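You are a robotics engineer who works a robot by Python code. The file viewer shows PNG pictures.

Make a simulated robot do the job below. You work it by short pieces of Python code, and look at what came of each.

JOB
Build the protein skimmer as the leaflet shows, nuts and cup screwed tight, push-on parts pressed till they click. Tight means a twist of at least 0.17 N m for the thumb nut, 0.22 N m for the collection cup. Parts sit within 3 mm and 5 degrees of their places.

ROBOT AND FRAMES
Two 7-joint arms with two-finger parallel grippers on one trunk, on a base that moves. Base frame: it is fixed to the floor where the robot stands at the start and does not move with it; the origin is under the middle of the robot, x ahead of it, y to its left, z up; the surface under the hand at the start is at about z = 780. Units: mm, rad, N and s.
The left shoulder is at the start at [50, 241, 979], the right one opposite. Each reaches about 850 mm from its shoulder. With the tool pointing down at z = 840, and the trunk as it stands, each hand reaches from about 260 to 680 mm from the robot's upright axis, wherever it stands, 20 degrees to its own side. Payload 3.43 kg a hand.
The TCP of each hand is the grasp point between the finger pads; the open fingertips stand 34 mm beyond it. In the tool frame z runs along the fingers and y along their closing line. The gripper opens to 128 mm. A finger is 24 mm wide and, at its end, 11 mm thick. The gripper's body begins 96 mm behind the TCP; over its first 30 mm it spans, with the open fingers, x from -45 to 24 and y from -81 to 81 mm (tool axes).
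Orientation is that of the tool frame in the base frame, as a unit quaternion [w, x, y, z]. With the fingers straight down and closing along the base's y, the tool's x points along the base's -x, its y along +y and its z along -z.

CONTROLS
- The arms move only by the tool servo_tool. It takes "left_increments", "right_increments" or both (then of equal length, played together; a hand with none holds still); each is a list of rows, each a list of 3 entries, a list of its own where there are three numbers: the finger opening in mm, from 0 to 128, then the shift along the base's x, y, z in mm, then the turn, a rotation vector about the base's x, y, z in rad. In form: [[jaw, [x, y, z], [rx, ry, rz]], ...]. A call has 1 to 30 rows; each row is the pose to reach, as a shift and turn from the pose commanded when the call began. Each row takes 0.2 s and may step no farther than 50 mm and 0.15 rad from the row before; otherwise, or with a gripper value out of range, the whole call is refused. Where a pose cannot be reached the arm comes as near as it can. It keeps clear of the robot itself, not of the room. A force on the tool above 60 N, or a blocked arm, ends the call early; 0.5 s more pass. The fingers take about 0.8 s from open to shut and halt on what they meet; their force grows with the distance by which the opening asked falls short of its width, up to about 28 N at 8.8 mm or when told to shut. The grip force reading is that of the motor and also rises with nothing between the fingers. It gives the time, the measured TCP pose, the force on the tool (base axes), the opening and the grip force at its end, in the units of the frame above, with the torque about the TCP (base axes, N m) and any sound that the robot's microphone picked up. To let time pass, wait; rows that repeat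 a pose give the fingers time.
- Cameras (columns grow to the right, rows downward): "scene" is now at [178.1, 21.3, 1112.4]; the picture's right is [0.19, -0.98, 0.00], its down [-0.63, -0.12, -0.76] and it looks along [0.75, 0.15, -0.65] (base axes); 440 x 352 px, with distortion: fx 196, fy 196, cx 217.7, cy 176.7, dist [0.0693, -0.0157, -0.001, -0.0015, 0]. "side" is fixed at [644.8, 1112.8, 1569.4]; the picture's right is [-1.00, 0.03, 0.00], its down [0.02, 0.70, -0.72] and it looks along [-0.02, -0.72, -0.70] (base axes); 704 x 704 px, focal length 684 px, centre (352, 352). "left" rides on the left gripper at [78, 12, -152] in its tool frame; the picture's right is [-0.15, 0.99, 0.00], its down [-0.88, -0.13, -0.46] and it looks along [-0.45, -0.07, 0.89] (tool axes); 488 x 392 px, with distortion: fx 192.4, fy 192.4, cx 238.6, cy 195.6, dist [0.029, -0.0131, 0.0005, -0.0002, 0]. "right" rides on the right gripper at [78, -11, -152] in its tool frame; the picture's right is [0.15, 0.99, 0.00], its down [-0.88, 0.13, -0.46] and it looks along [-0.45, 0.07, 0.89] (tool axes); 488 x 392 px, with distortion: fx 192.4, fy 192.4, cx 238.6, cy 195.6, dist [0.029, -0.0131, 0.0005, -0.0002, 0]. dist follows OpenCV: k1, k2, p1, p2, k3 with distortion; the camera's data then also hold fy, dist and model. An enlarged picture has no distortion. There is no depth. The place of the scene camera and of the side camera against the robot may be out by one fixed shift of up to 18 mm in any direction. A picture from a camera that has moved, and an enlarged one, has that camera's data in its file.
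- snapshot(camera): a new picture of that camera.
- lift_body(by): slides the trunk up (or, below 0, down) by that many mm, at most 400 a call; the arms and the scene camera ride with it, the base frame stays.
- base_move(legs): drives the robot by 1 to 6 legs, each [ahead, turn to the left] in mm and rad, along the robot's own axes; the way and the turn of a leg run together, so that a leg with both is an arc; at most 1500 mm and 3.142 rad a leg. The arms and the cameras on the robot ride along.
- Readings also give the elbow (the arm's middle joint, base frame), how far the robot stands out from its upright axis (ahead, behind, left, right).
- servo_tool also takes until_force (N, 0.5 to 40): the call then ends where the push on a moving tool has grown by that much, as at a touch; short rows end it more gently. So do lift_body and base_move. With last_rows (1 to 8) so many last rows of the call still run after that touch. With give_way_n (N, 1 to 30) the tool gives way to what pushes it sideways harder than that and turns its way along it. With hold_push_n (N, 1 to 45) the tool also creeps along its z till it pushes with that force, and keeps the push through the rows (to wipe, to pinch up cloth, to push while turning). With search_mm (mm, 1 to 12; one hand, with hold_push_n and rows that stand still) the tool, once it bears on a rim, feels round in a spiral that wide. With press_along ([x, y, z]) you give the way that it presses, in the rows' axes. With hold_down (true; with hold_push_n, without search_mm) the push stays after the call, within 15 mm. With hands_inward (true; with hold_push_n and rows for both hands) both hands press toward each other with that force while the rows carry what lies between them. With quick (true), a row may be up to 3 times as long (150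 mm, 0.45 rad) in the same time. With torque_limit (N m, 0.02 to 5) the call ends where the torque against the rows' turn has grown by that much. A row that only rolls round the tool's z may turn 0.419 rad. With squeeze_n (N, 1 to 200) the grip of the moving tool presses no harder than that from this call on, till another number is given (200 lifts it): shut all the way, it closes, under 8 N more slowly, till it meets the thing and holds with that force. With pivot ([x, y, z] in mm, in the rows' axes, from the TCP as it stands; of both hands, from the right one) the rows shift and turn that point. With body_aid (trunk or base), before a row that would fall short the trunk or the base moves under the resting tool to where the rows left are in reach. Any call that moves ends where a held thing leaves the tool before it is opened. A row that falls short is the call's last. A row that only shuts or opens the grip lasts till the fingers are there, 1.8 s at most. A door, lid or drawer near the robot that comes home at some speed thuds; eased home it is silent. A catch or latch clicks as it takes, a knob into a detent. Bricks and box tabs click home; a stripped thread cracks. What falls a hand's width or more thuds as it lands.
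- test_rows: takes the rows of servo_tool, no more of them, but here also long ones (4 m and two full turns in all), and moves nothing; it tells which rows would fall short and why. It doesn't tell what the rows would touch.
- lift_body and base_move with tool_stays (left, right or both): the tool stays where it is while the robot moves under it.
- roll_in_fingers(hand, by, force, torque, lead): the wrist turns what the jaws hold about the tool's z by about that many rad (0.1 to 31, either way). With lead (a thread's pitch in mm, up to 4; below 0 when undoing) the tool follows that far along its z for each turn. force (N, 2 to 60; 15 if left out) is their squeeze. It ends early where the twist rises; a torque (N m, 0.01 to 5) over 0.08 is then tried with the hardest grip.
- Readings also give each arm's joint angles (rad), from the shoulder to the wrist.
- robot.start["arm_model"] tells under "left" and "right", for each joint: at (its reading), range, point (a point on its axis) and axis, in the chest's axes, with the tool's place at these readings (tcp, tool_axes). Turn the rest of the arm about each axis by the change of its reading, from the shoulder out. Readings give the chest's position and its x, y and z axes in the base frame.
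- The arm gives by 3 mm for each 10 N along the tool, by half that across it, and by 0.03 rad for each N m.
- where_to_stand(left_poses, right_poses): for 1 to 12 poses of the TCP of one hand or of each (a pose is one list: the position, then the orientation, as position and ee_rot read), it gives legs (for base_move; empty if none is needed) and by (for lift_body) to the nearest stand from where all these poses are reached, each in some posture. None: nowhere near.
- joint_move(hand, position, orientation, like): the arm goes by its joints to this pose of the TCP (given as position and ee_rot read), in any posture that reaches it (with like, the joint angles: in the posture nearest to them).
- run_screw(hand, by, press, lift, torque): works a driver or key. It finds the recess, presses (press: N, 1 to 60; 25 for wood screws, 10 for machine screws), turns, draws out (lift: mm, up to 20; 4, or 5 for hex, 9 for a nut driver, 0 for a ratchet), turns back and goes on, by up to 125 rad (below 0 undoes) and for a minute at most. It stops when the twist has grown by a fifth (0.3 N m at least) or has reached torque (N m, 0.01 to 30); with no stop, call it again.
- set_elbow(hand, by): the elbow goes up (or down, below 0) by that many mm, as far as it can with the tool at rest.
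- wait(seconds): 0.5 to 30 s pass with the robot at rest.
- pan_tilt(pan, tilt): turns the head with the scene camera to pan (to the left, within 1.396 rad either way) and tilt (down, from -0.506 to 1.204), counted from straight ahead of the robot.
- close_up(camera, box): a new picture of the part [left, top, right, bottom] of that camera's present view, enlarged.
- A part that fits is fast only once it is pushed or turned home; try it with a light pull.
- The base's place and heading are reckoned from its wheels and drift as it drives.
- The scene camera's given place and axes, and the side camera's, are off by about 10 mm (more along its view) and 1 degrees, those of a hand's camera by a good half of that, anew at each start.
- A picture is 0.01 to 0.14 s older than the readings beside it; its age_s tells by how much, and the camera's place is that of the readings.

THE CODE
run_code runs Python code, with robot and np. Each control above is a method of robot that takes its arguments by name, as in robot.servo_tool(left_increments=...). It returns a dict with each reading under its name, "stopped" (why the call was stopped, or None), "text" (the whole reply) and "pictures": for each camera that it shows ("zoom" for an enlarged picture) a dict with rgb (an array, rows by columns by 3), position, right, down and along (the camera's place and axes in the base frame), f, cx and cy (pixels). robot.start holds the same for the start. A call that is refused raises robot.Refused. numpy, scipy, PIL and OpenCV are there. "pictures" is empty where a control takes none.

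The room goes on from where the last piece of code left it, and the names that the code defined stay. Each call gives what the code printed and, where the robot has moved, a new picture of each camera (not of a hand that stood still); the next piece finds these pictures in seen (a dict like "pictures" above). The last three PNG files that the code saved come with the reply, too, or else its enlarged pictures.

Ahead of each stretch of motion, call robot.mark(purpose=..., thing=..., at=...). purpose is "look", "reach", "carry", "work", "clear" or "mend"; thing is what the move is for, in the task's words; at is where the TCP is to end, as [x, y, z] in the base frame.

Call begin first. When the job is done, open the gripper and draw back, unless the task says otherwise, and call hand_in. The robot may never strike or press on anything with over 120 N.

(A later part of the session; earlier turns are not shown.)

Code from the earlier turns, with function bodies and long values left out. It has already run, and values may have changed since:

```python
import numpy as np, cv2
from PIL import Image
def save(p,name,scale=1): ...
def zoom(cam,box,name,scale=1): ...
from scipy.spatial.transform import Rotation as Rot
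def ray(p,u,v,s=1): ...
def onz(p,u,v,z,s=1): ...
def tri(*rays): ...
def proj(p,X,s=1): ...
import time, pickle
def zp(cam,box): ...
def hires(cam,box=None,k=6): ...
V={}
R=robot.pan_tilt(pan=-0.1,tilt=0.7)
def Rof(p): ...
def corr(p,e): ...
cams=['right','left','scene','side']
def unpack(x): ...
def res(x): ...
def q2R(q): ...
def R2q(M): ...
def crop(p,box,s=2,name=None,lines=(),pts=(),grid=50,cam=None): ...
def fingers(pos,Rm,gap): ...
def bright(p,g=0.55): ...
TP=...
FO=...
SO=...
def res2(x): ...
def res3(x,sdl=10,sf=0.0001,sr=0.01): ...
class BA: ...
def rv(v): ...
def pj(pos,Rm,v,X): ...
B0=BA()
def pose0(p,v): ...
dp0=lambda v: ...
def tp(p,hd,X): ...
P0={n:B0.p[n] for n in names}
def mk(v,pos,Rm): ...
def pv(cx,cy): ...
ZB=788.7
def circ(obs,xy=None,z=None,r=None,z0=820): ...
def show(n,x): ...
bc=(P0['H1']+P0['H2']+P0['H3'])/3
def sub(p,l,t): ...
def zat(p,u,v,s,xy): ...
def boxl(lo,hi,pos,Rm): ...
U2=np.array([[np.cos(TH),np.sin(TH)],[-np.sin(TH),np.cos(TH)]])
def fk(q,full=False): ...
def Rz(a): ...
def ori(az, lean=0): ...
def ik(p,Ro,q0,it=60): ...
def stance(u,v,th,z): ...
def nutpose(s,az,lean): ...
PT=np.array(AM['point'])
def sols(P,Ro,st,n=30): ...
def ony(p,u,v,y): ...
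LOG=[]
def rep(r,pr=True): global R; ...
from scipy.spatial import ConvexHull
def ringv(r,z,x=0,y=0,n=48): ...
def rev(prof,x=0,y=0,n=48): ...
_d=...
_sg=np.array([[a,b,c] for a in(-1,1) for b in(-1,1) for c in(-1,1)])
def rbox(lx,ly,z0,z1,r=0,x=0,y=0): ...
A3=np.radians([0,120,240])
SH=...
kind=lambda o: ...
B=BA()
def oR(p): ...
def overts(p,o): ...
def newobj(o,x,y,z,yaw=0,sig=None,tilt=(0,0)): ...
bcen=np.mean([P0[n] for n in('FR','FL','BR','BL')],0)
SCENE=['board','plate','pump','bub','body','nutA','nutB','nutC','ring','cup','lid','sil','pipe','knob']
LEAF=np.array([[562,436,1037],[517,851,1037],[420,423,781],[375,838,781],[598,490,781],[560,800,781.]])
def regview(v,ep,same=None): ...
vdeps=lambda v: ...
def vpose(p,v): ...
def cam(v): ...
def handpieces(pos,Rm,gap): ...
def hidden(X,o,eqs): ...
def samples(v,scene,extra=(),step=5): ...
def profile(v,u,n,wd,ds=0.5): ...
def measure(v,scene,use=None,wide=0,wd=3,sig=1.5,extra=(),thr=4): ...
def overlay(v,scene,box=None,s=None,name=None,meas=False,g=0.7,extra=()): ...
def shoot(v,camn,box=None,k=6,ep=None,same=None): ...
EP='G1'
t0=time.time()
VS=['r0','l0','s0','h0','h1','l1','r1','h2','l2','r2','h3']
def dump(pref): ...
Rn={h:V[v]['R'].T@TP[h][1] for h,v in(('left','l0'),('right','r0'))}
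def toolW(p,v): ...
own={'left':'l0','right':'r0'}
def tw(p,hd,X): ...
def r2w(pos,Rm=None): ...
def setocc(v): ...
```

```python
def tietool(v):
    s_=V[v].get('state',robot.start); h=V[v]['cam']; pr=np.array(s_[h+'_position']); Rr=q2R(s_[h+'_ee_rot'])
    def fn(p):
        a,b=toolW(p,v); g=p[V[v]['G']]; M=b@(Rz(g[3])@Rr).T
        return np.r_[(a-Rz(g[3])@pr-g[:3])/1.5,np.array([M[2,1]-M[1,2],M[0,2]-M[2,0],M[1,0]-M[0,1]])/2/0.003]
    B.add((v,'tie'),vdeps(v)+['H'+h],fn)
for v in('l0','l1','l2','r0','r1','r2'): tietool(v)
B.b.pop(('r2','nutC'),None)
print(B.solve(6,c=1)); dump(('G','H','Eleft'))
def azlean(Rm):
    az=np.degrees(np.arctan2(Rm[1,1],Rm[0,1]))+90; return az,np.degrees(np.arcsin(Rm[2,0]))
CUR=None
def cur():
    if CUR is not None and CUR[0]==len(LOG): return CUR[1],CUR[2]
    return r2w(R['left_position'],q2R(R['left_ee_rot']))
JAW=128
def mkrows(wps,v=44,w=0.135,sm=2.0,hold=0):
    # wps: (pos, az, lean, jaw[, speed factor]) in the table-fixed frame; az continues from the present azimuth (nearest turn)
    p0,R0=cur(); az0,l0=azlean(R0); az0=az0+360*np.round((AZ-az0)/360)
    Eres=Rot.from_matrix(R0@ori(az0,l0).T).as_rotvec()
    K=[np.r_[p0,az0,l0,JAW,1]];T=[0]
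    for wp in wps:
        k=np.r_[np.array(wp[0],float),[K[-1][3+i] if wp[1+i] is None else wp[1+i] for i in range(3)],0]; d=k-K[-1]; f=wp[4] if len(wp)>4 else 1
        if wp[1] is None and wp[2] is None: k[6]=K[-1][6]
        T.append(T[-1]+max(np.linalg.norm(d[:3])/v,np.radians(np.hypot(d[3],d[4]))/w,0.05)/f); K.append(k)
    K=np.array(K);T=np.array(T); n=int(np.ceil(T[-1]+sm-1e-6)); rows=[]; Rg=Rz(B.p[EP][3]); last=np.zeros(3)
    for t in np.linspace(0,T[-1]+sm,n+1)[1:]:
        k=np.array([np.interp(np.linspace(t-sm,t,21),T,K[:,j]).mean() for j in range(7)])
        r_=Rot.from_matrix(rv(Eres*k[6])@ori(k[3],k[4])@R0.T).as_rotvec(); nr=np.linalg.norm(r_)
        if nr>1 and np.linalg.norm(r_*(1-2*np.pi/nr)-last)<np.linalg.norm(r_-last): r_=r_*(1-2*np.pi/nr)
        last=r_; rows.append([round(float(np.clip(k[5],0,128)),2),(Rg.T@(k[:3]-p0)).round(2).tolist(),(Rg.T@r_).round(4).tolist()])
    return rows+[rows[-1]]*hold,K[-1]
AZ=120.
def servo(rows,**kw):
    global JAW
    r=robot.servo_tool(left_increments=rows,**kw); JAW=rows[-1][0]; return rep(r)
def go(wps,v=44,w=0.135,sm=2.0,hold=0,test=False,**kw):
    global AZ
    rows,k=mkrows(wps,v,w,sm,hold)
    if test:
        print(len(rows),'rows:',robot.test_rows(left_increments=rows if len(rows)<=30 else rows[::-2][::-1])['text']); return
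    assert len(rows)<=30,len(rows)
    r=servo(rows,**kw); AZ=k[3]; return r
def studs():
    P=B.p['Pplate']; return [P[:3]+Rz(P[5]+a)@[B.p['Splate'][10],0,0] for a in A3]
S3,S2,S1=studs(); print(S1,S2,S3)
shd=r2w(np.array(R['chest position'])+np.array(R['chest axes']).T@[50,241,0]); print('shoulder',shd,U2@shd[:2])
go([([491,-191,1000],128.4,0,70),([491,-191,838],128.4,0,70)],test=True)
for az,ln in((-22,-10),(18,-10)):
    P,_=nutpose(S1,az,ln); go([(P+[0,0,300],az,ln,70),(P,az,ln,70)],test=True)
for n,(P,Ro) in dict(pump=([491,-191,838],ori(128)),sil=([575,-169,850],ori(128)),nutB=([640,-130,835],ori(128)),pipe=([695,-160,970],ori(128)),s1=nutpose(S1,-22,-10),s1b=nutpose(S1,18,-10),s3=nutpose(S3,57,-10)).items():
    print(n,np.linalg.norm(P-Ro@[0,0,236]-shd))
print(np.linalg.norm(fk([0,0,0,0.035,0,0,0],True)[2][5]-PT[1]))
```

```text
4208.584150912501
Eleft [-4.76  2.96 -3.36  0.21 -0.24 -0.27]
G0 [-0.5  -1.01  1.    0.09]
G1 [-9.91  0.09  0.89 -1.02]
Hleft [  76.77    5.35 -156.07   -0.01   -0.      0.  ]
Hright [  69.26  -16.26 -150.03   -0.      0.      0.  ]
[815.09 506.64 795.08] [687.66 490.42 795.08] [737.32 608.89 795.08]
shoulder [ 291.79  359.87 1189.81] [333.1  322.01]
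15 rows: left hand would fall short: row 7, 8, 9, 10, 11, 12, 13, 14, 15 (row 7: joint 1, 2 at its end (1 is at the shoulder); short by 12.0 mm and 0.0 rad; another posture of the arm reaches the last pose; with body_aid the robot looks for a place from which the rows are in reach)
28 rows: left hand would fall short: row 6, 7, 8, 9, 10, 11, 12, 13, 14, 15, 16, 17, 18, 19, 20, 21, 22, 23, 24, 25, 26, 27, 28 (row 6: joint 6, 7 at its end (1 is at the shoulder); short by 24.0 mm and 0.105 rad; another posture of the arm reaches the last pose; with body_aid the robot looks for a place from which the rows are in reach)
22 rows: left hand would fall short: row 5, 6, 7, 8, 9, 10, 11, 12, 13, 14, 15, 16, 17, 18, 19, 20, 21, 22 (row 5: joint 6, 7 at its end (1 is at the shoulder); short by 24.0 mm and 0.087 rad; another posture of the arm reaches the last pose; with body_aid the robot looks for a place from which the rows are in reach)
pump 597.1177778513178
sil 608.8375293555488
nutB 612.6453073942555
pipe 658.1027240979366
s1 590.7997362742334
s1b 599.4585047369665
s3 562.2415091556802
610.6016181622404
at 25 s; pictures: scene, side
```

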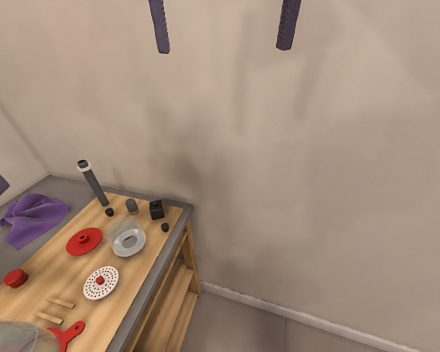

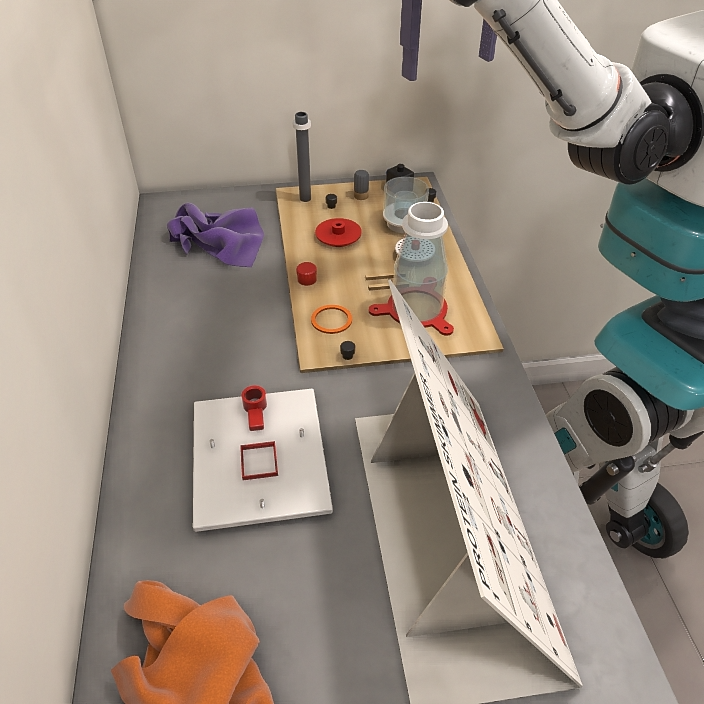

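```python
def chestW(r=None):
    r=r or R; return r2w(r['chest position'],np.array(r['chest axes']).T)
def ikW(P,Ro,q0,ch=None):
    cp,cR=ch or chestW(); return ik(cR.T@(np.array(P)-cp),cR.T@Ro,q0)
def fkW(q,ch=None):
    cp,cR=ch or chestW(); p,Ro,pts,_=fk(q,True); return cR@p+cp,cR@Ro,pts@cR.T+cp
cp,cR=chestW(); ch=(cp+cR@[28,0,0],cR)
q0=np.array(R['left_joint angles'])
q1,e=ikW([491,-185,915],ori(128.4),[1.25,0.1,-1.3,0.7,-1.9,1.55,-2.4],ch); print(q1,e)
for t in np.linspace(0,1,11):
    p,Ro,pts=fkW(q0+(q1-q0)*t,ch); print(p.round(),Ro[:,2],'elbow',pts[3].round(),'wrist',pts[5].round())
def simpath(wps,q,ch=None,n=6):
    for (a,az0,l0),(b,az1,l1) in zip(wps[:-1],wps[1:]):
        for t in np.linspace(0,1,4*n+1)[1:]:
            P=np.array(a)*(1-t)+np.array(b)*t; q,e=ikW(P,ori(az0*(1-t)+az1*t,l0*(1-t)+l1*t),q,ch)
            if round(t*4*n)%8==0: print(P.round(),q,round(e,1),fkW(q,ch)[2][3].round())
    return q
q=simpath([([491,-185,915],128.4,0),([491,-191,838],128.4,0),([500,-170,960],135,0),([660,200,950],220,0),([747,535,880],277,0)],q1,ch)
q=simpath([([747,535,880],277,0),([660,200,950],240,0),([480,48,850],200,0),([480,100,1060],200,0),([490,202,1010],200,0),([640,300,1120],240,0),([747,535,1120],280,0)],q,ch,4)
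```

```text
[ 1.35  0.31 -1.26  1.   -1.88  1.66 -2.33] 0.011206569784533448
[ 477.   91. 1211.] [ 0. -0. -1.] elbow [ 517.  387. 1411.] wrist [ 477.   91. 1447.]
[ 559.  112. 1217.] [-0.04 -0.17 -0.99] elbow [ 539.  438. 1367.] wrist [ 569.  151. 1449.]
[ 628.  137. 1193.] [-0.09 -0.29 -0.95] elbow [ 558.  471. 1310.] wrist [ 650.  205. 1418.]
[ 675.  149. 1142.] [-0.16 -0.37 -0.91] elbow [ 574.  480. 1248.] wrist [ 712.  237. 1358.]
[ 696.  138. 1075.] [-0.24 -0.41 -0.88] elbow [ 588.  466. 1187.] wrist [ 754.  234. 1283.]
[ 691.  102. 1007.] [-0.33 -0.4  -0.86] elbow [ 596.  429. 1134.] wrist [ 770.  195. 1209.]
[664.  47. 951.] [-0.4  -0.34 -0.85] elbow [ 599.  375. 1097.] wrist [ 759.  126. 1151.]
[620. -16. 912.] [-0.43 -0.24 -0.87] elbow [ 594.  309. 1078.] wrist [ 722.   40. 1118.]
[571. -78. 894.] [-0.38 -0.13 -0.92] elbow [ 579.  239. 1078.] wrist [ 661.  -48. 1110.]
[ 526. -134.  894.] [-0.24 -0.03 -0.97] elbow [ 553.  172. 1097.] wrist [ 582. -126. 1123.]
[ 491. -185.  915.] [ 0.  0. -1.] elbow [ 515.  114. 1130.] wrist [ 491. -185. 1151.]
[ 491. -187.  889.] [ 1.32  0.29 -1.27  0.97 -1.9   1.61 -2.34] 0.0 [ 511.  113. 1119.]
[ 491. -189.  864.] [ 1.28  0.27 -1.29  0.93 -1.91  1.56 -2.36] 0.0 [ 505.  111. 1109.]
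[ 491. -191.  838.] [ 1.25  0.25 -1.3   0.87 -1.93  1.51 -2.39] 0.0 [ 497.  109. 1099.]
[ 494. -184.  879.] [ 1.3   0.3  -1.27  0.97 -1.91  1.6  -2.31] 0.0 [ 512.  116. 1114.]
[ 497. -177.  919.] [ 1.35  0.34 -1.25  1.05 -1.88  1.68 -2.25] 0.0 [ 523.  122. 1130.]
[ 500. -170.  960.] [ 1.4   0.37 -1.22  1.1  -1.85  1.75 -2.19] 0.0 [ 530.  125. 1147.]
[553. -47. 957.] [ 1.26  0.8  -1.12  1.59 -1.78  1.8  -1.65] 0.0 [ 596.  244. 1129.]
[607.  77. 953.] [ 1.12  1.22 -1.03  1.86 -1.68  1.72 -1.29] 0.0 [ 611.  374. 1146.]
[660. 200. 950.] [ 1.    1.65 -1.05  1.93 -1.54  1.51 -1.09] 0.0 [ 576.  488. 1203.]
[689. 312. 927.] [ 0.96  1.96 -1.25  1.91 -1.44  1.26 -1.08] 0.0 [ 524.  547. 1253.]
[718. 423. 903.] [ 0.97  2.11 -1.48  1.74 -1.33  1.1  -1.13] 0.0 [ 491.  571. 1271.]
[747. 535. 880.] [ 1.04  2.11 -1.71  1.41 -1.16  1.05 -1.21] 0.0 [ 486.  578. 1260.]
[704. 368. 915.] [ 0.93  2.06 -1.35  1.84 -1.38  1.15 -0.93] 0.0 [ 505.  560. 1270.]
[660. 200. 950.] [ 0.94  1.66 -0.99  1.93 -1.54  1.51 -0.74] 0.0 [ 576.  488. 1205.]
[570. 124. 900.] [ 0.91  1.37 -1.03  2.08 -1.73  1.53 -0.7 ] 0.0 [ 601.  423. 1151.]
[480.  48. 850.] [ 0.92  1.   -1.15  2.05 -1.94  1.6  -0.76] 0.0 [ 598.  325. 1085.]
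[480.  74. 955.] [ 1.09  1.09 -1.01  2.19 -1.68  1.8  -0.7 ] 0.0 [ 609.  337. 1125.]
[ 480.  100. 1060.] [ 1.38  1.12 -0.95  2.2  -1.36  1.98 -0.63] 0.3 [ 616.  339. 1173.]
[ 485.  151. 1035.] [ 1.29  1.36 -0.93  2.36 -1.35  1.87 -0.71] 0.1 [ 607.  410. 1179.]
[ 490.  202. 1010.] [ 1.22  1.64 -0.97  2.48 -1.36  1.7  -0.86] 1.0 [ 577.  487. 1202.]
[ 565.  251. 1065.] [ 1.28  1.86 -0.9   2.27 -1.25  1.82 -0.9 ] 0.0 [ 537.  540. 1222.]
[ 640.  300. 1120.] [ 1.25  1.91 -0.77  1.95 -1.27  1.98 -0.88] 0.3 [ 527.  549. 1232.]
[ 694.  418. 1120.] [ 1.28  2.13 -0.92  1.71 -1.35  1.93 -1.01] 0.0 [ 474.  591. 1245.]
[ 747.  535. 1120.] [ 1.22  2.15 -0.97  1.29 -1.47  1.91 -1.13] 0.0 [ 470.  591. 1254.]
at 25 s; pictures: none, as the robot has not moved
```

```python
robot.mark(purpose='reach',thing='pump',at=[504,-182,838])
rep(robot.base_move(legs=[[28,0]])); print(R['robot x, y, heading'])
B.par('G2',B.p['G1'].copy(),[5,5,1.5,.01]); EP='G2'
def w2r(P,Ro=None):
    g=B.p[EP]; p=Rz(g[3]).T@(np.array(P,float)-g[:3]); return p if Ro is None else (p,Rz(g[3]).T@Ro)
q0=np.array(R['left_joint angles'])
q1,e=ikW([491,-185,965],ori(128.4),[1.35,0.3,-1.2,0.9,-1.9,1.65,-2.4]); print(q1,e)
for t in np.linspace(0,1,11):
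    p,Ro,pts=fkW(q0+(q1-q0)*t); print(p.round(),Ro[:,2],'elbow',pts[3].round(),'wrist',pts[5].round())
if e<1:
    p,Ro=w2r([491,-185,965],ori(128.4))
    try: rep(robot.joint_move(hand='left',position=p.tolist(),orientation=R2q(Ro),like=q1.tolist())); AZ=128.4
    except robot.Refused as ex: print('refused',ex)
```

```text
t 27.4 pos [480.7, 108.3, 1210.8] az 120.2 zaxis [0.0, 0.0, -1.0] F [-0.6, 0.8, 0.0] T [0.0, -0.02, 0.0] gap 128.1 0.0
   q [-0.188, 2.356, 0.679, 1.873, -0.721, 1.641, -2.45] elbow [515.0, 405.1, 1411.0] chest [71.0, 272.1, 1188.3] stopped: stopped in leg 1: the robot was blocked (the scanner: something stands in the base's way); the commanded pose is now the measured one
   >> stops so far: 2
   >> stopped in leg 1: the robot was blocked (the scanner: something stands in the base's way); the commanded pose is now the measured one
[70.9, 274.1, -1.047]
[ 1.43  0.26 -1.2   0.93 -1.89  1.75 -2.37] 0.06068867741590105
[ 472.  101. 1211.] [ 0. -0. -1.] elbow [ 513.  397. 1410.] wrist [ 472.  101. 1447.]
[ 555.  122. 1221.] [-0.04 -0.17 -0.98] elbow [ 534.  449. 1365.] wrist [ 565.  163. 1453.]
[ 625.  149. 1200.] [-0.09 -0.31 -0.95] elbow [ 553.  482. 1308.] wrist [ 647.  221. 1424.]
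[ 673.  161. 1152.] [-0.16 -0.39 -0.91] elbow [ 570.  490. 1244.] wrist [ 711.  254. 1366.]
[ 696.  149. 1088.] [-0.25 -0.43 -0.87] elbow [ 584.  473. 1183.] wrist [ 754.  251. 1293.]
[ 692.  110. 1024.] [-0.34 -0.42 -0.84] elbow [ 593.  433. 1131.] wrist [ 773.  210. 1222.]
[666.  51. 972.] [-0.42 -0.36 -0.83] elbow [ 596.  375. 1097.] wrist [ 764.  137. 1169.]
[622. -15. 940.] [-0.45 -0.26 -0.86] elbow [ 590.  306. 1083.] wrist [ 728.   46. 1142.]
[573. -80. 928.] [-0.4  -0.14 -0.91] elbow [ 573.  234. 1089.] wrist [ 667.  -47. 1142.]
[ 527. -136.  936.] [-0.25 -0.04 -0.97] elbow [ 545.  167. 1114.] wrist [ 586. -126. 1165.]
[ 491. -185.  965.] [ 0. -0. -1.] elbow [ 503.  112. 1153.] wrist [ 491. -185. 1201.]
t 31.2 pos [655.2, 42.2, 1039.3] az 148.8 zaxis [-0.362, -0.719, -0.593] F [-0.1, 0.5, -0.3] T [0.03, -0.03, 0.01] gap 128.1 0.0
   q [0.295, 1.246, -0.014, 1.58, -1.126, 1.302, -2.588] elbow [581.6, 457.8, 1100.6] chest [70.5, 271.1, 1188.8] stopped: stopped (left hand): the arm was blocked (forearm on something outside); the commanded pose is now the measured one
   >> the left forearm leant on something, up to 54 N
   >> hardest press of base, trunk or arm so far: 50 N
   >> stops so far: 3
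   >> stopped (left hand): the arm was blocked (forearm on something outside); the commanded pose is now the measured one
at 31 s; hardest press of base, trunk or arm so far: 50 N; pictures: scene, right, left, side
```

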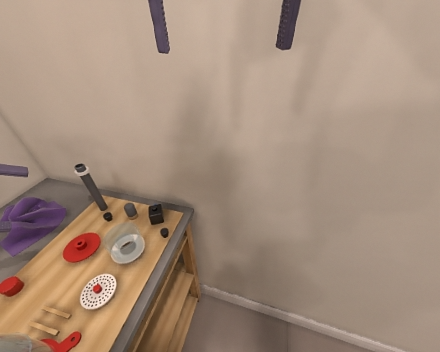

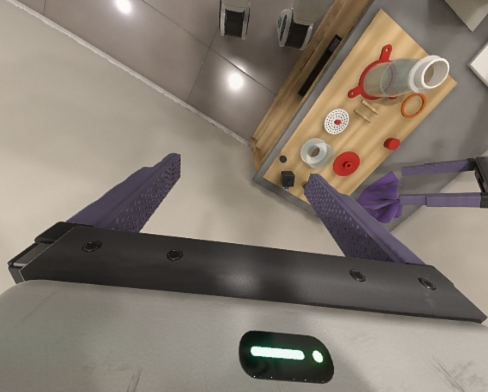

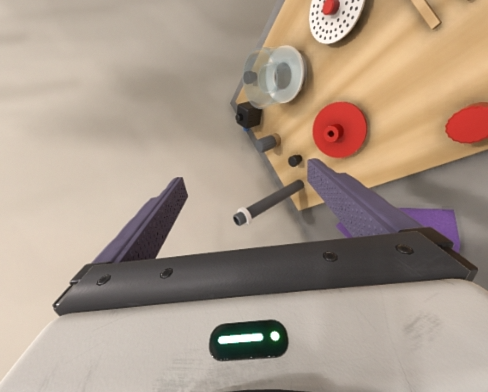

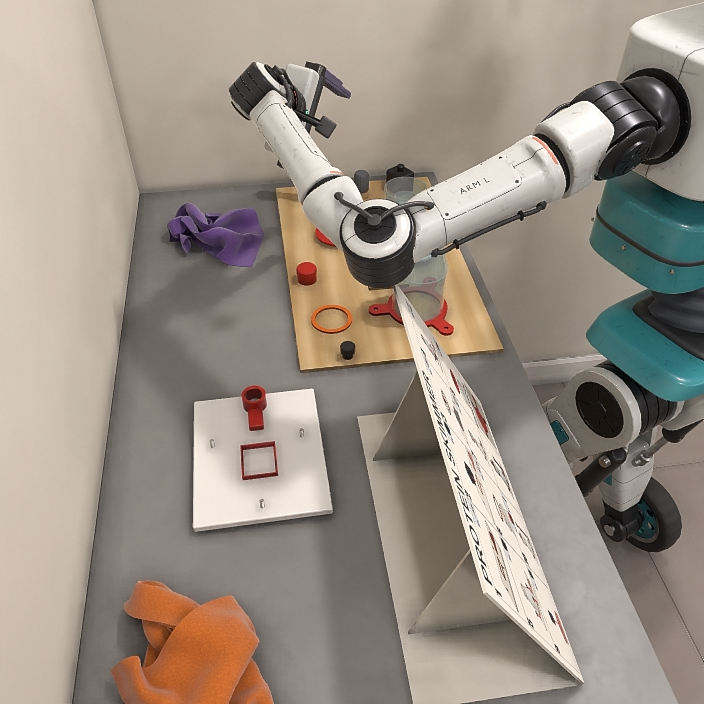

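```python
za=zoom('side',[320,200,470,350],'a.png')
zb=zoom('side',[330,380,620,704],'b.png')
cs=lambda z:(lambda pos,Rm:dict(z,position=pos,right=Rm[:,0],down=Rm[:,1],along=Rm[:,2],cx=z['cx']-.5,cy=z['cy']-.5))(*vpose(B.p,'s0'))
q=np.array(R['left_joint angles']); p,Ro,pts=fkW(q); print(p,pts.round())
print(cur()[0])
```

```text
[ 646.25   30.4  1039.22] [[ 244.  312. 1190.]
 [ 300.  344. 1190.]
 [ 382.  379. 1161.]
 [ 580.  445. 1101.]
 [ 642.  371. 1122.]
 [ 735.  199. 1179.]
 [ 714.  159. 1147.]]
[ 645.93   30.63 1040.19]
at 31 s; hardest press of base, trunk or arm so far: 50 N; pictures: a.png, b.png
```

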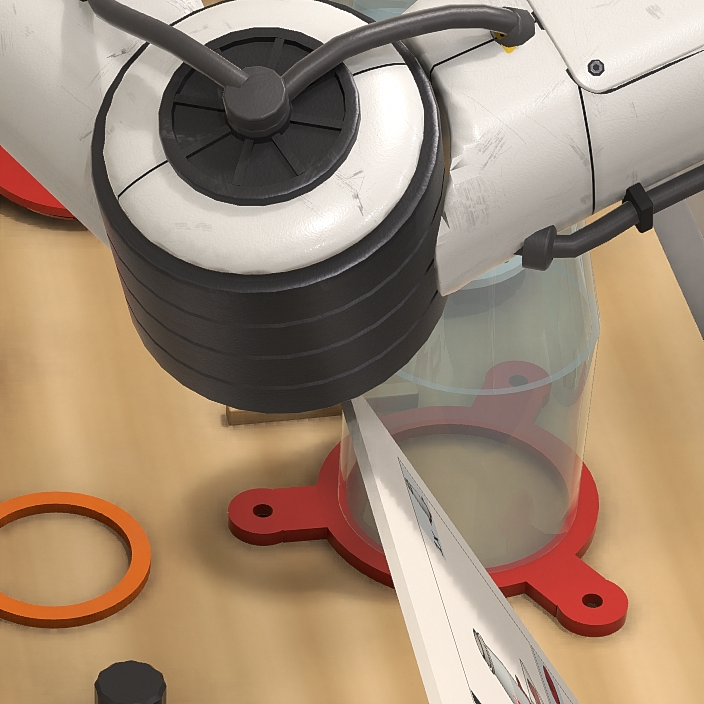

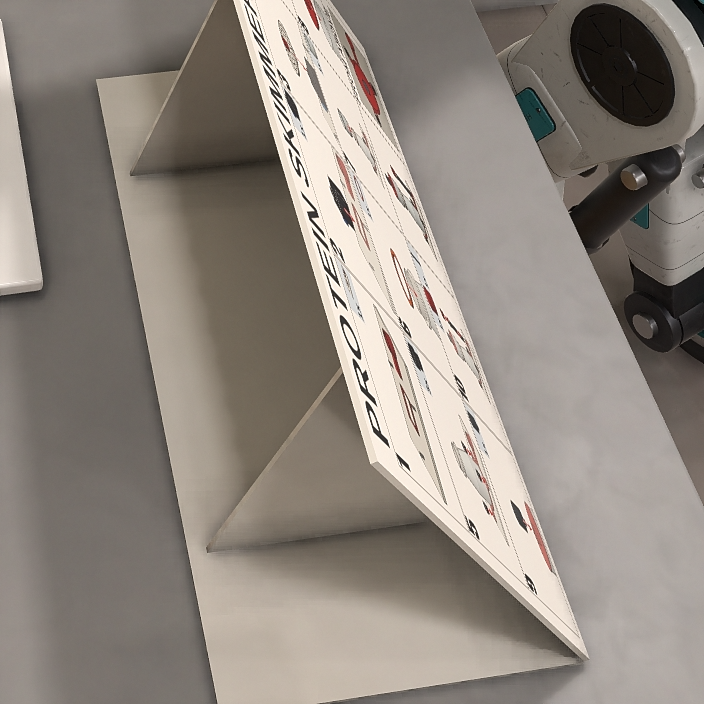

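```python
robot.mark(purpose='mend',thing='elbow off the leaflet',at=R['left_position'])
rep(robot.set_elbow(hand='left',by=75))
```

```text
t 32.6 pos [655.6, 42.2, 1039.8] az 148.7 zaxis [-0.363, -0.722, -0.59] F [-0.3, -0.8, -0.1] T [0.07, -0.04, 0.0] gap 128.1 0.0
   q [0.707, 1.485, -0.672, 1.581, -0.822, 1.091, -2.74] elbow [590.6, 470.3, 1171.1] chest [70.9, 271.2, 1188.6] stopped: None
   >> hardest press of base, trunk or arm so far: 50 N
   >> stops so far: 3
at 33 s; hardest press of base, trunk or arm so far: 50 N; pictures: scene, side
```

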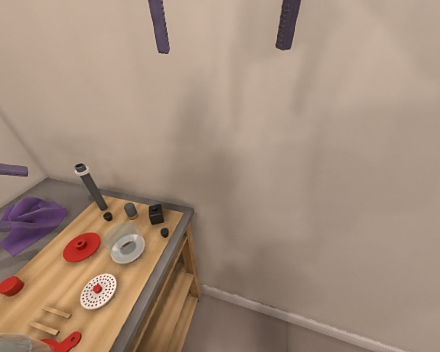

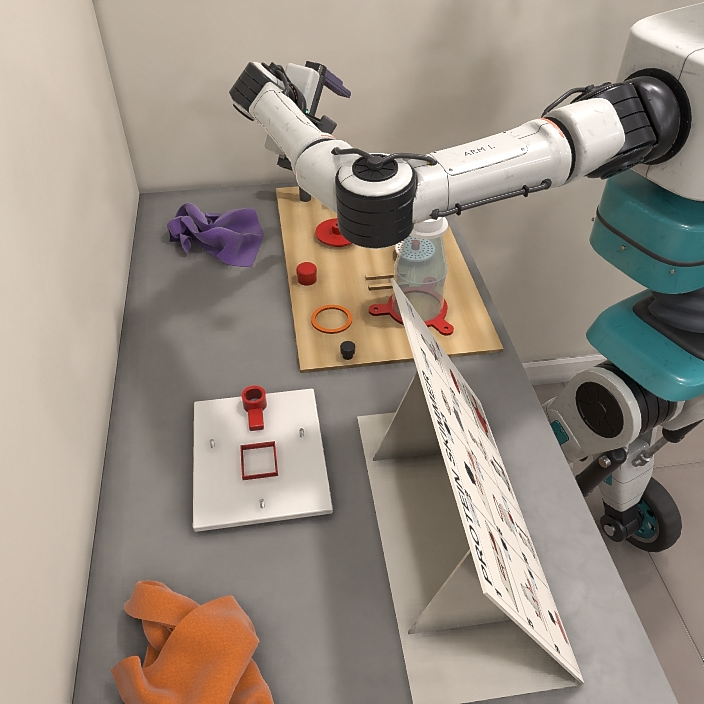

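```python
LEAF=LEAF+[-4,3,2]
LC=np.array([558,438,1039.]);LF=np.array([513,857,1039.])
def segd(a,b,c,d):
    t=np.linspace(0,1,40)[:,None]; return np.linalg.norm((a+(b-a)*t)[:,None]-(c+(d-c)*t)[None],axis=2).min()
def predict(rows,q=None,pr=True,start=None):
    q=np.array(R['left_joint angles']) if q is None else q; p0,R0=fkW(q)[:2]; Rg=Rz(B.p[EP][3]); last=np.zeros(6); worst=(1e9,)
    for i,(j,d,r_) in enumerate(rows):
        nw=np.r_[d,r_]
        for t in (.34,.67,1):
            x=last+(nw-last)*t; q,e=ikW(p0+Rg@x[:3],rv(Rg@x[3:])@R0,q)
        last=nw; pts=fkW(q)[2]; c=min(segd(pts[1],pts[3],LC,LF),segd(pts[3],pts[5],LC,LF))
        if c<worst[0]: worst=(round(c),i,pts[3].round())
        if pr and (i%3==2 or i==len(rows)-1): print(i,fkW(q)[0].round(),q,round(e,1),pts[3].round(),round(c))
    print('predicted q',q,'elbow(robot frame)',w2r(pts[3]).round(),'nearest to leaflet',worst); return q
W=[([500,-165,985],128.4,0,80),([491,-191,925],128.4,0,70)]
predict(mkrows(W,v=28)[0]); go(W,v=28,test=True)
```

```text
2 [ 616.  -10. 1029.] [ 0.9   1.29 -0.71  1.64 -1.23  1.23 -2.46] 0.0 [ 600.  411. 1140.] 111
5 [ 570.  -72. 1011.] [ 1.17  0.95 -0.89  1.59 -1.61  1.52 -2.26] 0.0 [ 602.  302. 1126.] 162
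8 [ 523. -135.  993.] [ 1.37  0.57 -1.1   1.31 -1.79  1.73 -2.26] 0.0 [ 563.  184. 1144.] 248
11 [ 495. -181.  948.] [ 1.4   0.29 -1.22  0.96 -1.88  1.72 -2.36] 0.1 [ 508.  117. 1145.] 287
13 [ 491. -191.  925.] [ 1.38  0.24 -1.23  0.88 -1.9   1.67 -2.39] 0.0 [ 497.  108. 1137.] 290
predicted q [ 1.38  0.24 -1.23  0.88 -1.9   1.67 -2.39] elbow(robot frame) [ 505.  117. 1137.] nearest to leaflet (111, 2, array([ 600.,  411., 1140.]))
14 rows: every row is in reach
at 33 s; hardest press of base, trunk or arm so far: 50 N; pictures: scene, side
```

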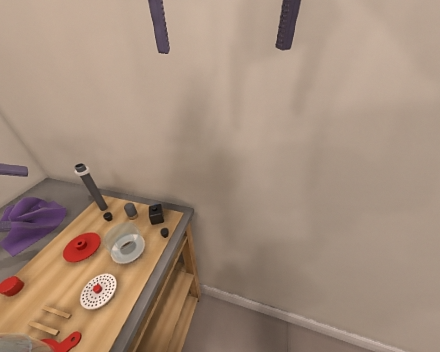

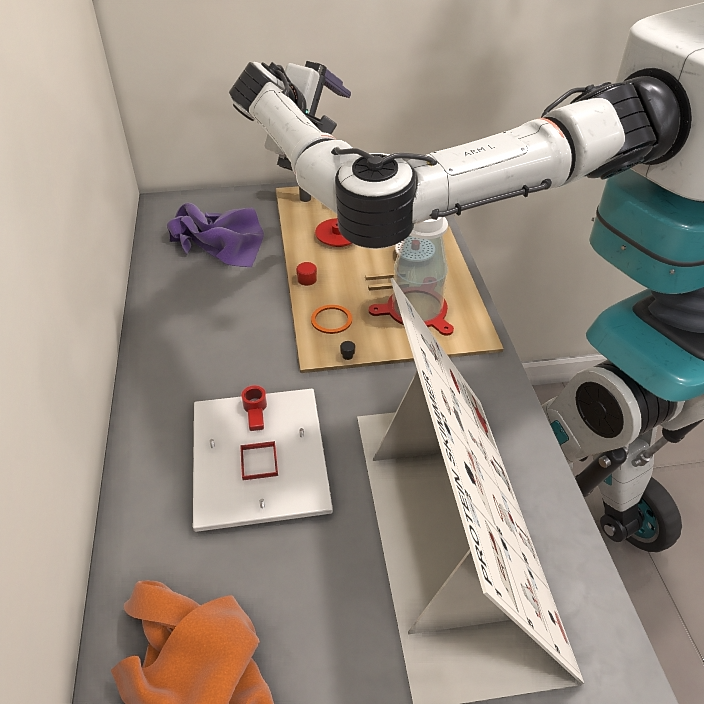

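```python
robot.mark(purpose='reach',thing='pump',at=w2r([491,-191,838]).tolist())
W=[([500,-165,985],128.4,0,80),([491,-191,905],128.4,0,66)]
go(W,v=28)
def solve_only(names_,keys,it=8,c=1):
    # solve only for the named parameters, over the given blocks
    b=BA(); full=B.p
    class Pd(dict):
        def __missing__(s,k): return full[k]
    b.p=Pd({n:full[n].copy() for n in names_}); b.pr={n:B.pr[n] for n in names_ if n in B.pr}
    b.b={k:([d for d in B.b[k][0] if d in names_],B.b[k][1]) for k in keys if k in B.b and any(d in names_ for d in B.b[k][0])}
    b.solve(it,c)
    for n in names_: full[n]=b.p[n]
    return b
def locate(v,use,scene=None,wide=25,pr=True):
    global CUR
    scene=scene or SCENE; N=V[v]['N']; setocc(v)
    first=[o for o in use if o not in('board','cup')] or use
    i=measure(v,scene,first,wide=wide,wd=3,sig=6); solve_only([N],[(v,o) for o in first])
    for wd in (6,3,2.5):
        setocc(v); measure(v,scene,use,wd=wd,sig=1.2); b=solve_only([N],[(v,o) for o in use])
    setocc(v); a,Rm=toolW(B.p,v); CUR=(len(LOG),a,Rm); p,Rr=r2w(R['left_position'],q2R(R['left_ee_rot']))
    if pr: print(v,'tool',a,'az %.2f lean %.2f roll %.2f'%(*azlean(Rm),np.degrees(Rm[2,1])),'minus reading',a-p,np.degrees(Rot.from_matrix(Rm@Rr.T).as_rotvec()),'minus fk',a-fkW(R['left_joint angles'])[0],b.worst(4))
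    return a,Rm
shoot('l3','left',[0,0,488,280])
locate('l3',SCENE); overlay('l3',SCENE,name='a.png')
```

```text
t 35.8 pos [505.5, -181.3, 902.4] az 129.7 zaxis [-0.0, 0.004, -1.0] F [-0.4, 0.1, -0.2] T [-0.02, 0.0, 0.01] gap 66.8 0.1
   q [1.347, 0.241, -1.248, 0.866, -1.909, 1.632, -2.396] elbow [504.5, 113.9, 1131.0] chest [71.0, 271.2, 1188.6] stopped: None
   >> left joints allow a turn about the tool's z of: [0.524, -5.585]
   >> hardest press of base, trunk or arm so far: 50 N
   >> stops so far: 3
l3 tool [ 494.19 -190.45  902.87] az 128.62 lean 0.20 roll 0.11 minus reading [ 1.91 -0.28 -0.42] [-0.03  0.03 -0.05] minus fk [ 1.72 -0.19  0.38] [(1.1, ('l3', 'board')), (1.0, ('l3', 'nutA')), (0.8, ('l3', 'sil')), (0.7, ('l3', 'pipe'))]
at 36 s; hardest press of base, trunk or arm so far: 50 N; pictures: scene, left, side, a.png
```

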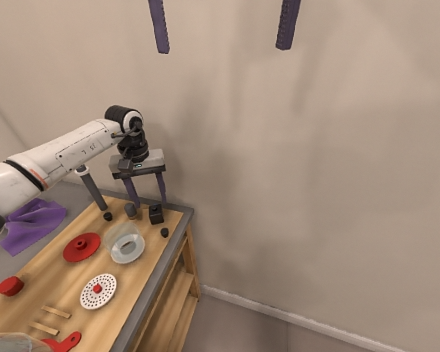

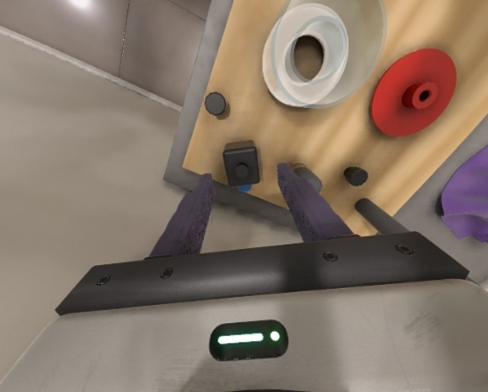

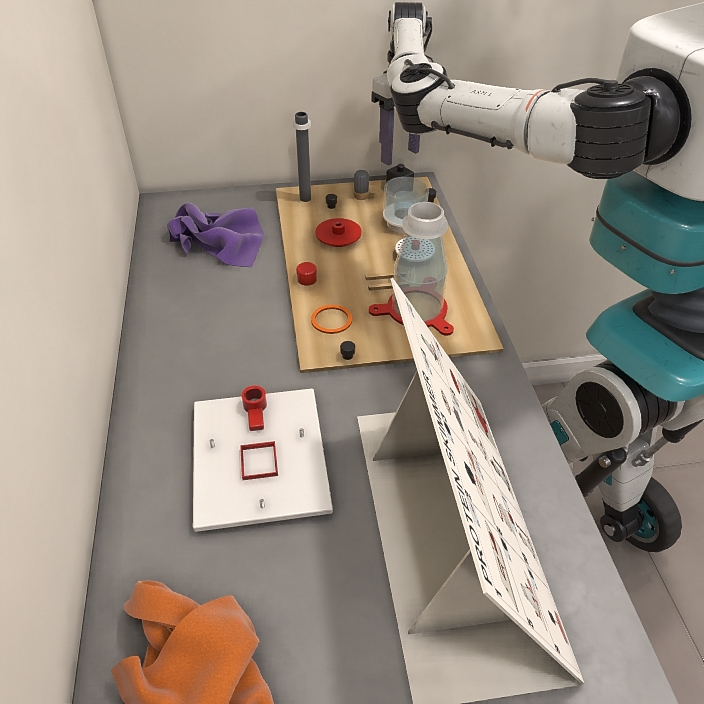

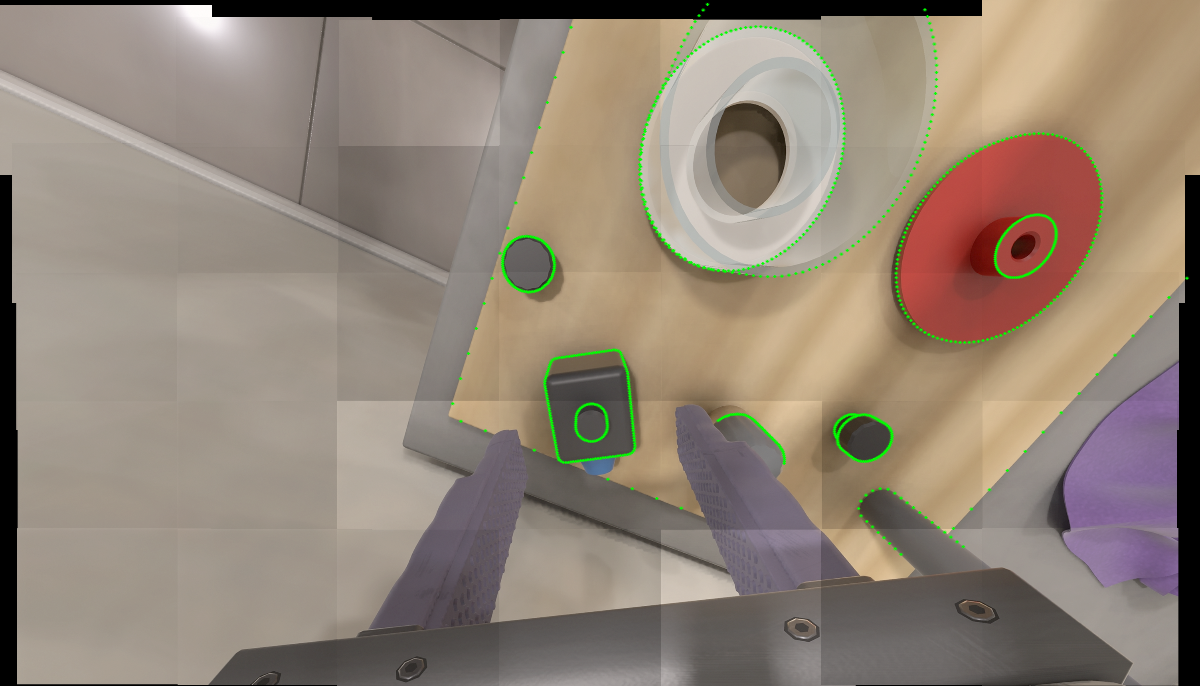

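```python
tietool('l3'); print(B.solve(3,c=1)); dump(('G2','Ppump','Hleft','Pplate')); locate('l3',SCENE,wide=5)
def grip(j=0,n=1,**kw): return servo([[j,[0,0,0],[0,0,0]]]*n,**kw)
P=B.p['Ppump']
go([([P[0],P[1],885],np.degrees(P[5])+180,0,62),([P[0],P[1],838.5],None,None,56)],v=22)
grip(0,2)
shoot('l4','left',[140,40,400,260])
locate('l4',[o for o in SCENE if o!='pump']); overlay('l4',SCENE,name='a.png')
```

```text
4503.117849513978
Pplate [746.67 535.33 795.09   0.     0.    97.26]
Ppump [ 491.05 -191.07  788.68   -0.     -0.    -51.66]
Hleft [  76.75    5.36 -156.08   -0.01   -0.      0.  ]
G2 [-8.24 -0.8   0.64 -1.02]
l3 tool [ 494.24 -190.5   902.74] az 128.63 lean 0.21 roll 0.14 minus reading [ 0.3  0.6 -0.3] [-0.01  0.02 -0.03] minus fk [0.11 0.68 0.51] [(1.0, ('l3', 'board')), (1.0, ('l3', 'nutA')), (0.8, ('l3', 'sil')), (0.7, ('l3', 'pipe'))]
t 37.3 pos [502.1, -183.0, 840.1] az 129.4 zaxis [0.003, -0.004, -1.0] F [-1.1, -0.4, 0.4] T [0.0, 0.01, 0.04] gap 55.7 0.1
   q [1.262, 0.206, -1.286, 0.794, -1.941, 1.506, -2.424] elbow [490.8, 118.0, 1102.1] chest [70.9, 271.3, 1188.6] stopped: None
   >> left joints allow a turn about the tool's z of: [0.524, -5.585]
   >> hardest press of base, trunk or arm so far: 50 N
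   >> stops so far: 3
t 38.5 pos [502.1, -183.2, 840.0] az 129.4 zaxis [0.004, -0.002, -1.0] F [0.2, 0.3, 0.1] T [-0.05, 0.01, 0.02] gap 41.4 28.3
   q [1.262, 0.206, -1.288, 0.792, -1.941, 1.506, -2.424] elbow [490.8, 118.0, 1102.1] chest [70.9, 271.2, 1188.6] stopped: None
   >> left_mean force: [-0.09, 0.01, 0.02]
   >> left joints allow a turn about the tool's z of: [0.524, -5.585]
   >> hardest press of base, trunk or arm so far: 50 N
   >> stops so far: 3
l4 tool [ 489.77 -192.55  839.67] az 128.32 lean -0.14 roll 0.22 minus reading [-0.74  0.39 -0.97] [ 0.13 -0.06 -0.09] minus fk [-1.09  0.27  0.38] [(1.1, ('l4', 'nutA')), (1.0, ('l4', 'sil')), (0.8, ('l4', 'nutB')), (0.4, ('l4', 'cup'))]
at 39 s; hardest press of base, trunk or arm so far: 50 N; pictures: scene, left, side, a.png
```

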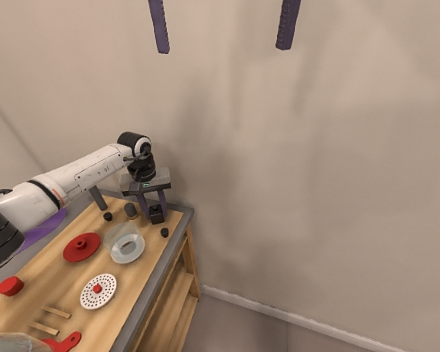

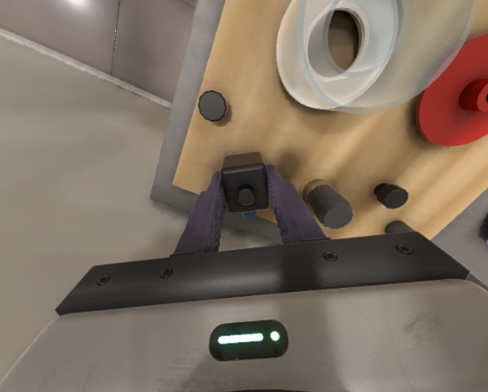

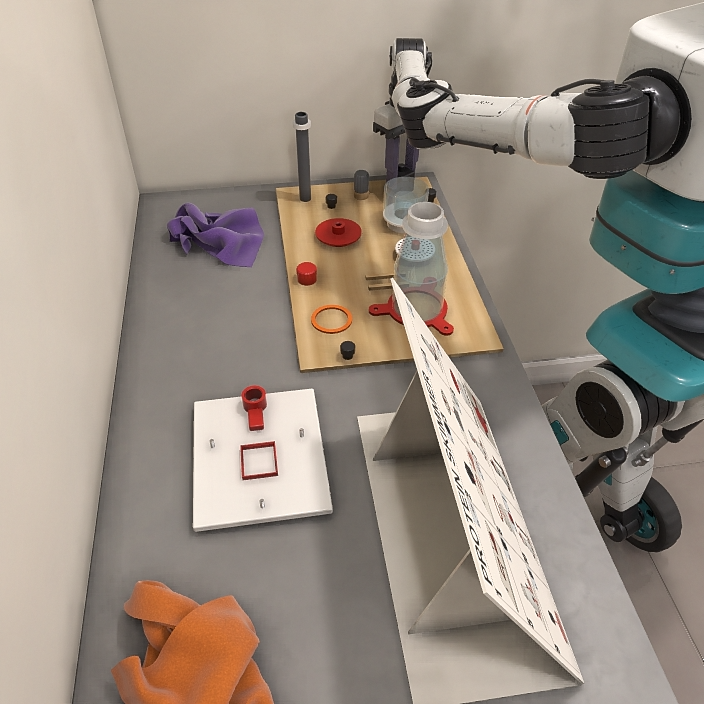

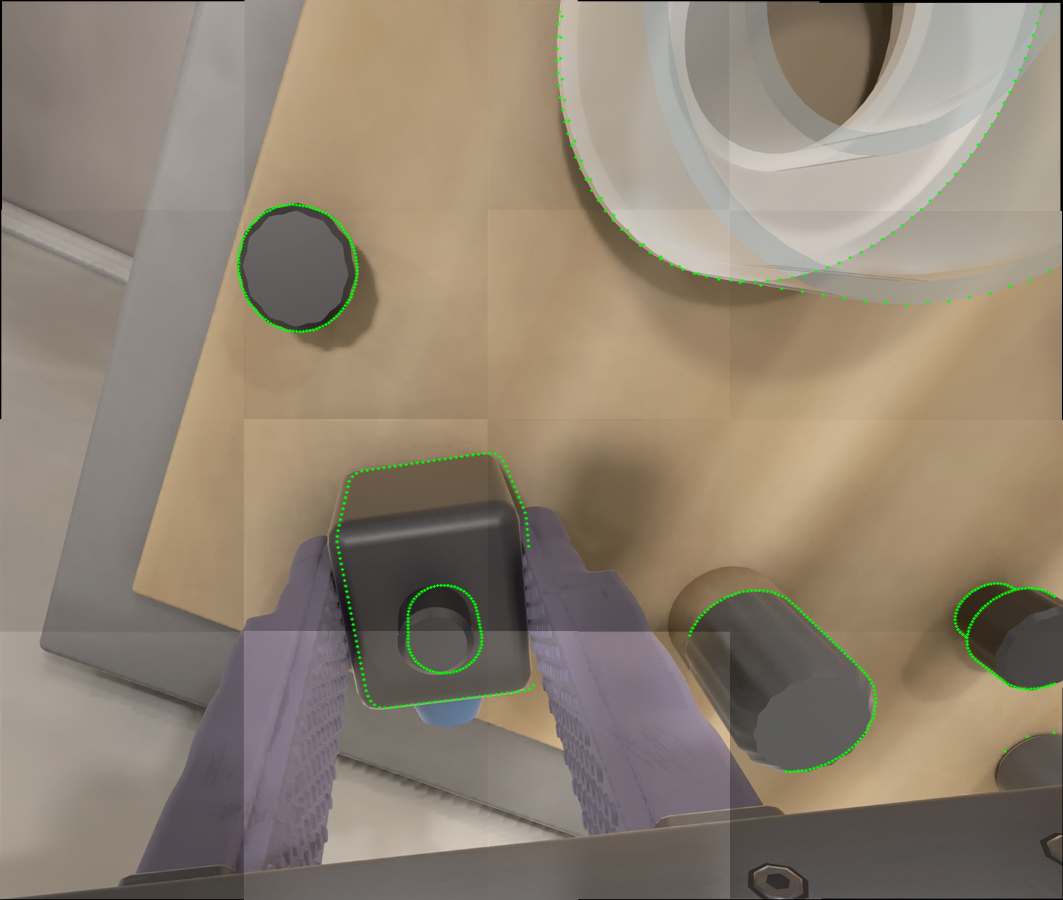

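```python
def rep(r,pr=True):
    global R
    R=r; LOG.append({k:v for k,v in r.items() if k!='pictures'})
    if pr:
        p,Rm=r2w(r['left_position'],q2R(r['left_ee_rot']))
        print('t',r['t'],'W',p.round(1).tolist(),'az %.1f lean %.1f roll %.1f'%(*azlean(Rm),np.degrees(Rm[2,1])),'F',r['left_ft_force'],'T',r['left_wrist_torque'],'gap',r['left_finger_gap'],r['left_finger_force'])
        print('   q',r['left_joint angles'],'elbow',r['left_elbow'],'chest z',r['chest position'][2])
        known=('t:','left_position','left_ee','left_ft','left_wrist','left_finger','left_joint','left_elbow','right_','trunk travel','robot x','stands out','chest ','head pan','left joints allow','stops so far','hardest press of base, trunk or arm so far: 50 N')
        for l in r['text'].split('\n'):
            if not l.startswith(known): print('   >>',l)
    return r
def cur():
    if CUR is not None and CUR[0]==len(LOG): return CUR[1],CUR[2]
    p,Rm=r2w(R['left_position'],q2R(R['left_ee_rot'])); return (p+fkW(R['left_joint angles'])[0])/2,Rm
def pose6(p,Rm):
    z=Rm[:,2]; ax=np.cross([0,0,1],z); s=np.linalg.norm(ax); t=ax*(np.arcsin(min(s,1))/s if s>1e-9 else 1); M=rv(t).T@Rm
    return np.r_[p,t[:2],np.arctan2(M[1,0],M[0,0])]
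def fitobj(o,views,scene,wide=20,pr=True,free=()):
    sc_=[s for s in scene if s!=o]+[o]; ks=[(v,o) for v in views]; ns=['P'+o]+list(free)
    if wide:
        for v in views: measure(v,sc_,[o],wide=wide,wd=3,sig=5)
        solve_only(ns[:1],ks)
    for wd in (6,3,2.5):
        for v in views: measure(v,sc_,[o],wd=wd,sig=1.2)
        b=solve_only(ns,ks)
    P=B.p['P'+o]
    if pr: print(o,P[:3],np.degrees(P[3:]),'sd',b.sd('P'+o)[:3],b.worst(3))
    return P
HELD=None
def sethold(o):
    global HELD
    a,Rm=cur(); P=B.p['P'+o]; HELD=(Rm.T@(P[:3]-a),Rm.T@oR(P)); print('in tool',HELD[0],'axis',HELD[1][:,2].round(3).tolist())
def heldobj(o,sig=(2,2,1,.02,.02,.05)):
    a,Rm=cur(); P=pose6(a+Rm@HELD[0],Rm@HELD[1]); sig=list(sig)
    if kind(o) not in('pump','body'): sig[5]=1e-4
    newobj(o,*P[:3],P[5],sig,P[3:5]); return o
def cloneobj(o,new,sig):
    P=B.p['P'+o]; newobj(new,*P[:3],P[5],list(sig),P[3:5]); return new
SCENE.remove('pump')
fitobj(cloneobj('pump','pump_g',[3,3,.1,.005,.005,.05]),['l4'],SCENE); sethold('pump_g')
PL=B.p['Pplate']; yawP=np.degrees(PL[5])
W=[([490,-190,900],None,None,0,.7),([515,-120,975],145,0,0),([690,330,990],245,0,0),([PL[0],PL[1]-10,915],yawP+180,0,0),([PL[0],PL[1],872],None,None,0,.6)]
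rows,_=mkrows(W); print(len(rows)); predict(rows); go(W,test=True)
```

```text
pump_g [ 489.77 -191.87  788.7 ] [  0.36  -0.3  -51.71] sd [0.07 0.07 0.08] [(0.9, ('l4', 'pump_g'))]
in tool [ 0.66  0.22 50.97] axis [-0.004, -0.004, -1.0]
26
2 [ 494. -182.  901.] [ 1.33  0.29 -1.25  0.95 -1.91  1.63 -2.33] 0.1 [ 507.  118. 1124.] 282
5 [524. -99. 974.] [ 1.35  0.59 -1.14  1.39 -1.81  1.83 -1.88] 0.2 [ 569.  191. 1139.] 241
8 [565.   5. 979.] [ 1.25  0.94 -1.05  1.72 -1.73  1.85 -1.49] 0.2 [ 604.  293. 1135.] 173
11 [605. 109. 982.] [ 1.14  1.3  -0.97  1.92 -1.62  1.78 -1.22] 0.3 [ 605.  404. 1158.] 130
14 [646. 213. 986.] [ 1.06  1.69 -1.    1.98 -1.5   1.61 -1.08] 0.2 [ 568.  503. 1208.] 167
17 [686. 318. 987.] [ 1.06  1.98 -1.13  1.91 -1.4   1.47 -1.03] 0.2 [ 513.  563. 1249.] 202
20 [721. 434. 950.] [ 1.08  2.14 -1.39  1.72 -1.35  1.29 -1.07] 0.0 [ 476.  590. 1264.] 191
23 [747. 528. 897.] [ 1.14  2.12 -1.66  1.44 -1.27  1.15 -1.14] 0.2 [ 477.  593. 1249.] 166
25 [748. 535. 872.] [ 1.16  2.09 -1.75  1.41 -1.26  1.09 -1.16] 0.0 [ 483.  590. 1241.] 152
predicted q [ 1.16  2.09 -1.75  1.41 -1.26  1.09 -1.16] elbow(robot frame) [ 481.  599. 1240.] nearest to leaflet (130, 11, array([ 605.,  404., 1158.]))
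26 rows: every row is in reach
at 39 s; hardest press of base, trunk or arm so far: 50 N; pictures: scene, side
```

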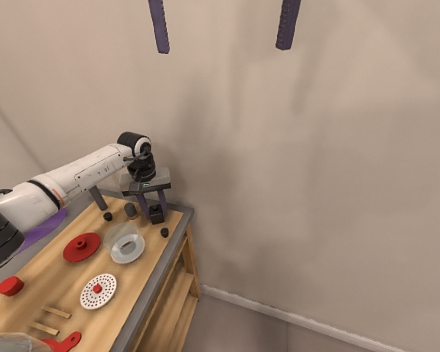

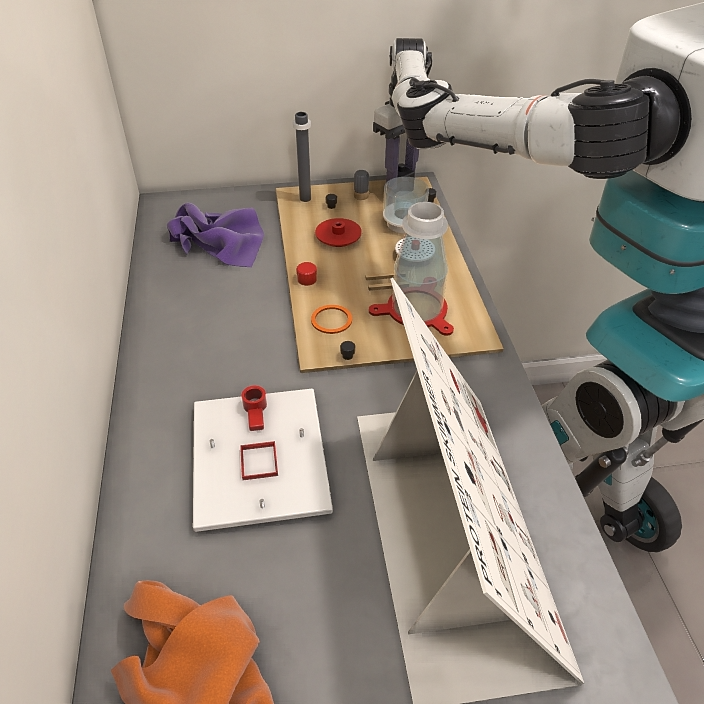

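```python
def mark(purpose,thing,P): robot.mark(purpose=purpose,thing=thing,at=w2r(P).round(1).tolist())
mark('carry','pump',[PL[0],PL[1],846])
W[-1]=([PL[0],PL[1],866],None,None,0,.6)
go(W)
shoot('l5','left',[60,0,420,260]); locate('l5',['plate','board','nutC'])
shoot('s5','side',[180,370,340,535]); setocc('s5')
fitobj(heldobj('pump_h'),['l5','s5'],SCENE); sethold('pump_h')
measure('s5',SCENE+['pump_h'],['plate']); print(np.sqrt(np.mean(B.b[('s5','plate')][1](B.p)**2)))
overlay('l5',SCENE+['pump_h'],name='a.png');overlay('s5',SCENE+['pump_h'],name='b.png'); print(PL[:3],yawP)
```

```text
t 44.3 W [745.8, 533.8, 864.8] az -82.9 lean -0.3 roll -0.5 F [1.2, -0.3, -1.9] T [-0.01, -0.02, -0.01] gap 41.4 28.0
   q [1.201, 2.091, -1.784, 1.415, -1.286, 1.079, -1.15] elbow [482.0, 601.3, 1235.6] chest z 1190.7
l5 tool [746.14 536.51 864.32] az -82.96 lean -0.21 roll -0.39 minus reading [ 0.31  2.69 -0.52] [-0.09  0.11 -0.05] minus fk [ 0.14  2.3  -0.62] [(0.5, ('l5', 'plate'))]
pump_h [746.7  536.14 813.05] [-0.26 -0.65 96.63] sd [0.06 0.05 0.04] [(1.0, ('l5', 'pump_h')), (0.8, ('s5', 'pump_h'))]
in tool [ 0.63 -0.16 51.27] axis [-0.01, 0.004, -1.0]
0.23053840382430768
[746.67 535.33 795.09] 97.25959647392955
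at 44 s; hardest press of base, trunk or arm so far: 50 N; pictures: scene, left, side, a.png, b.png
```

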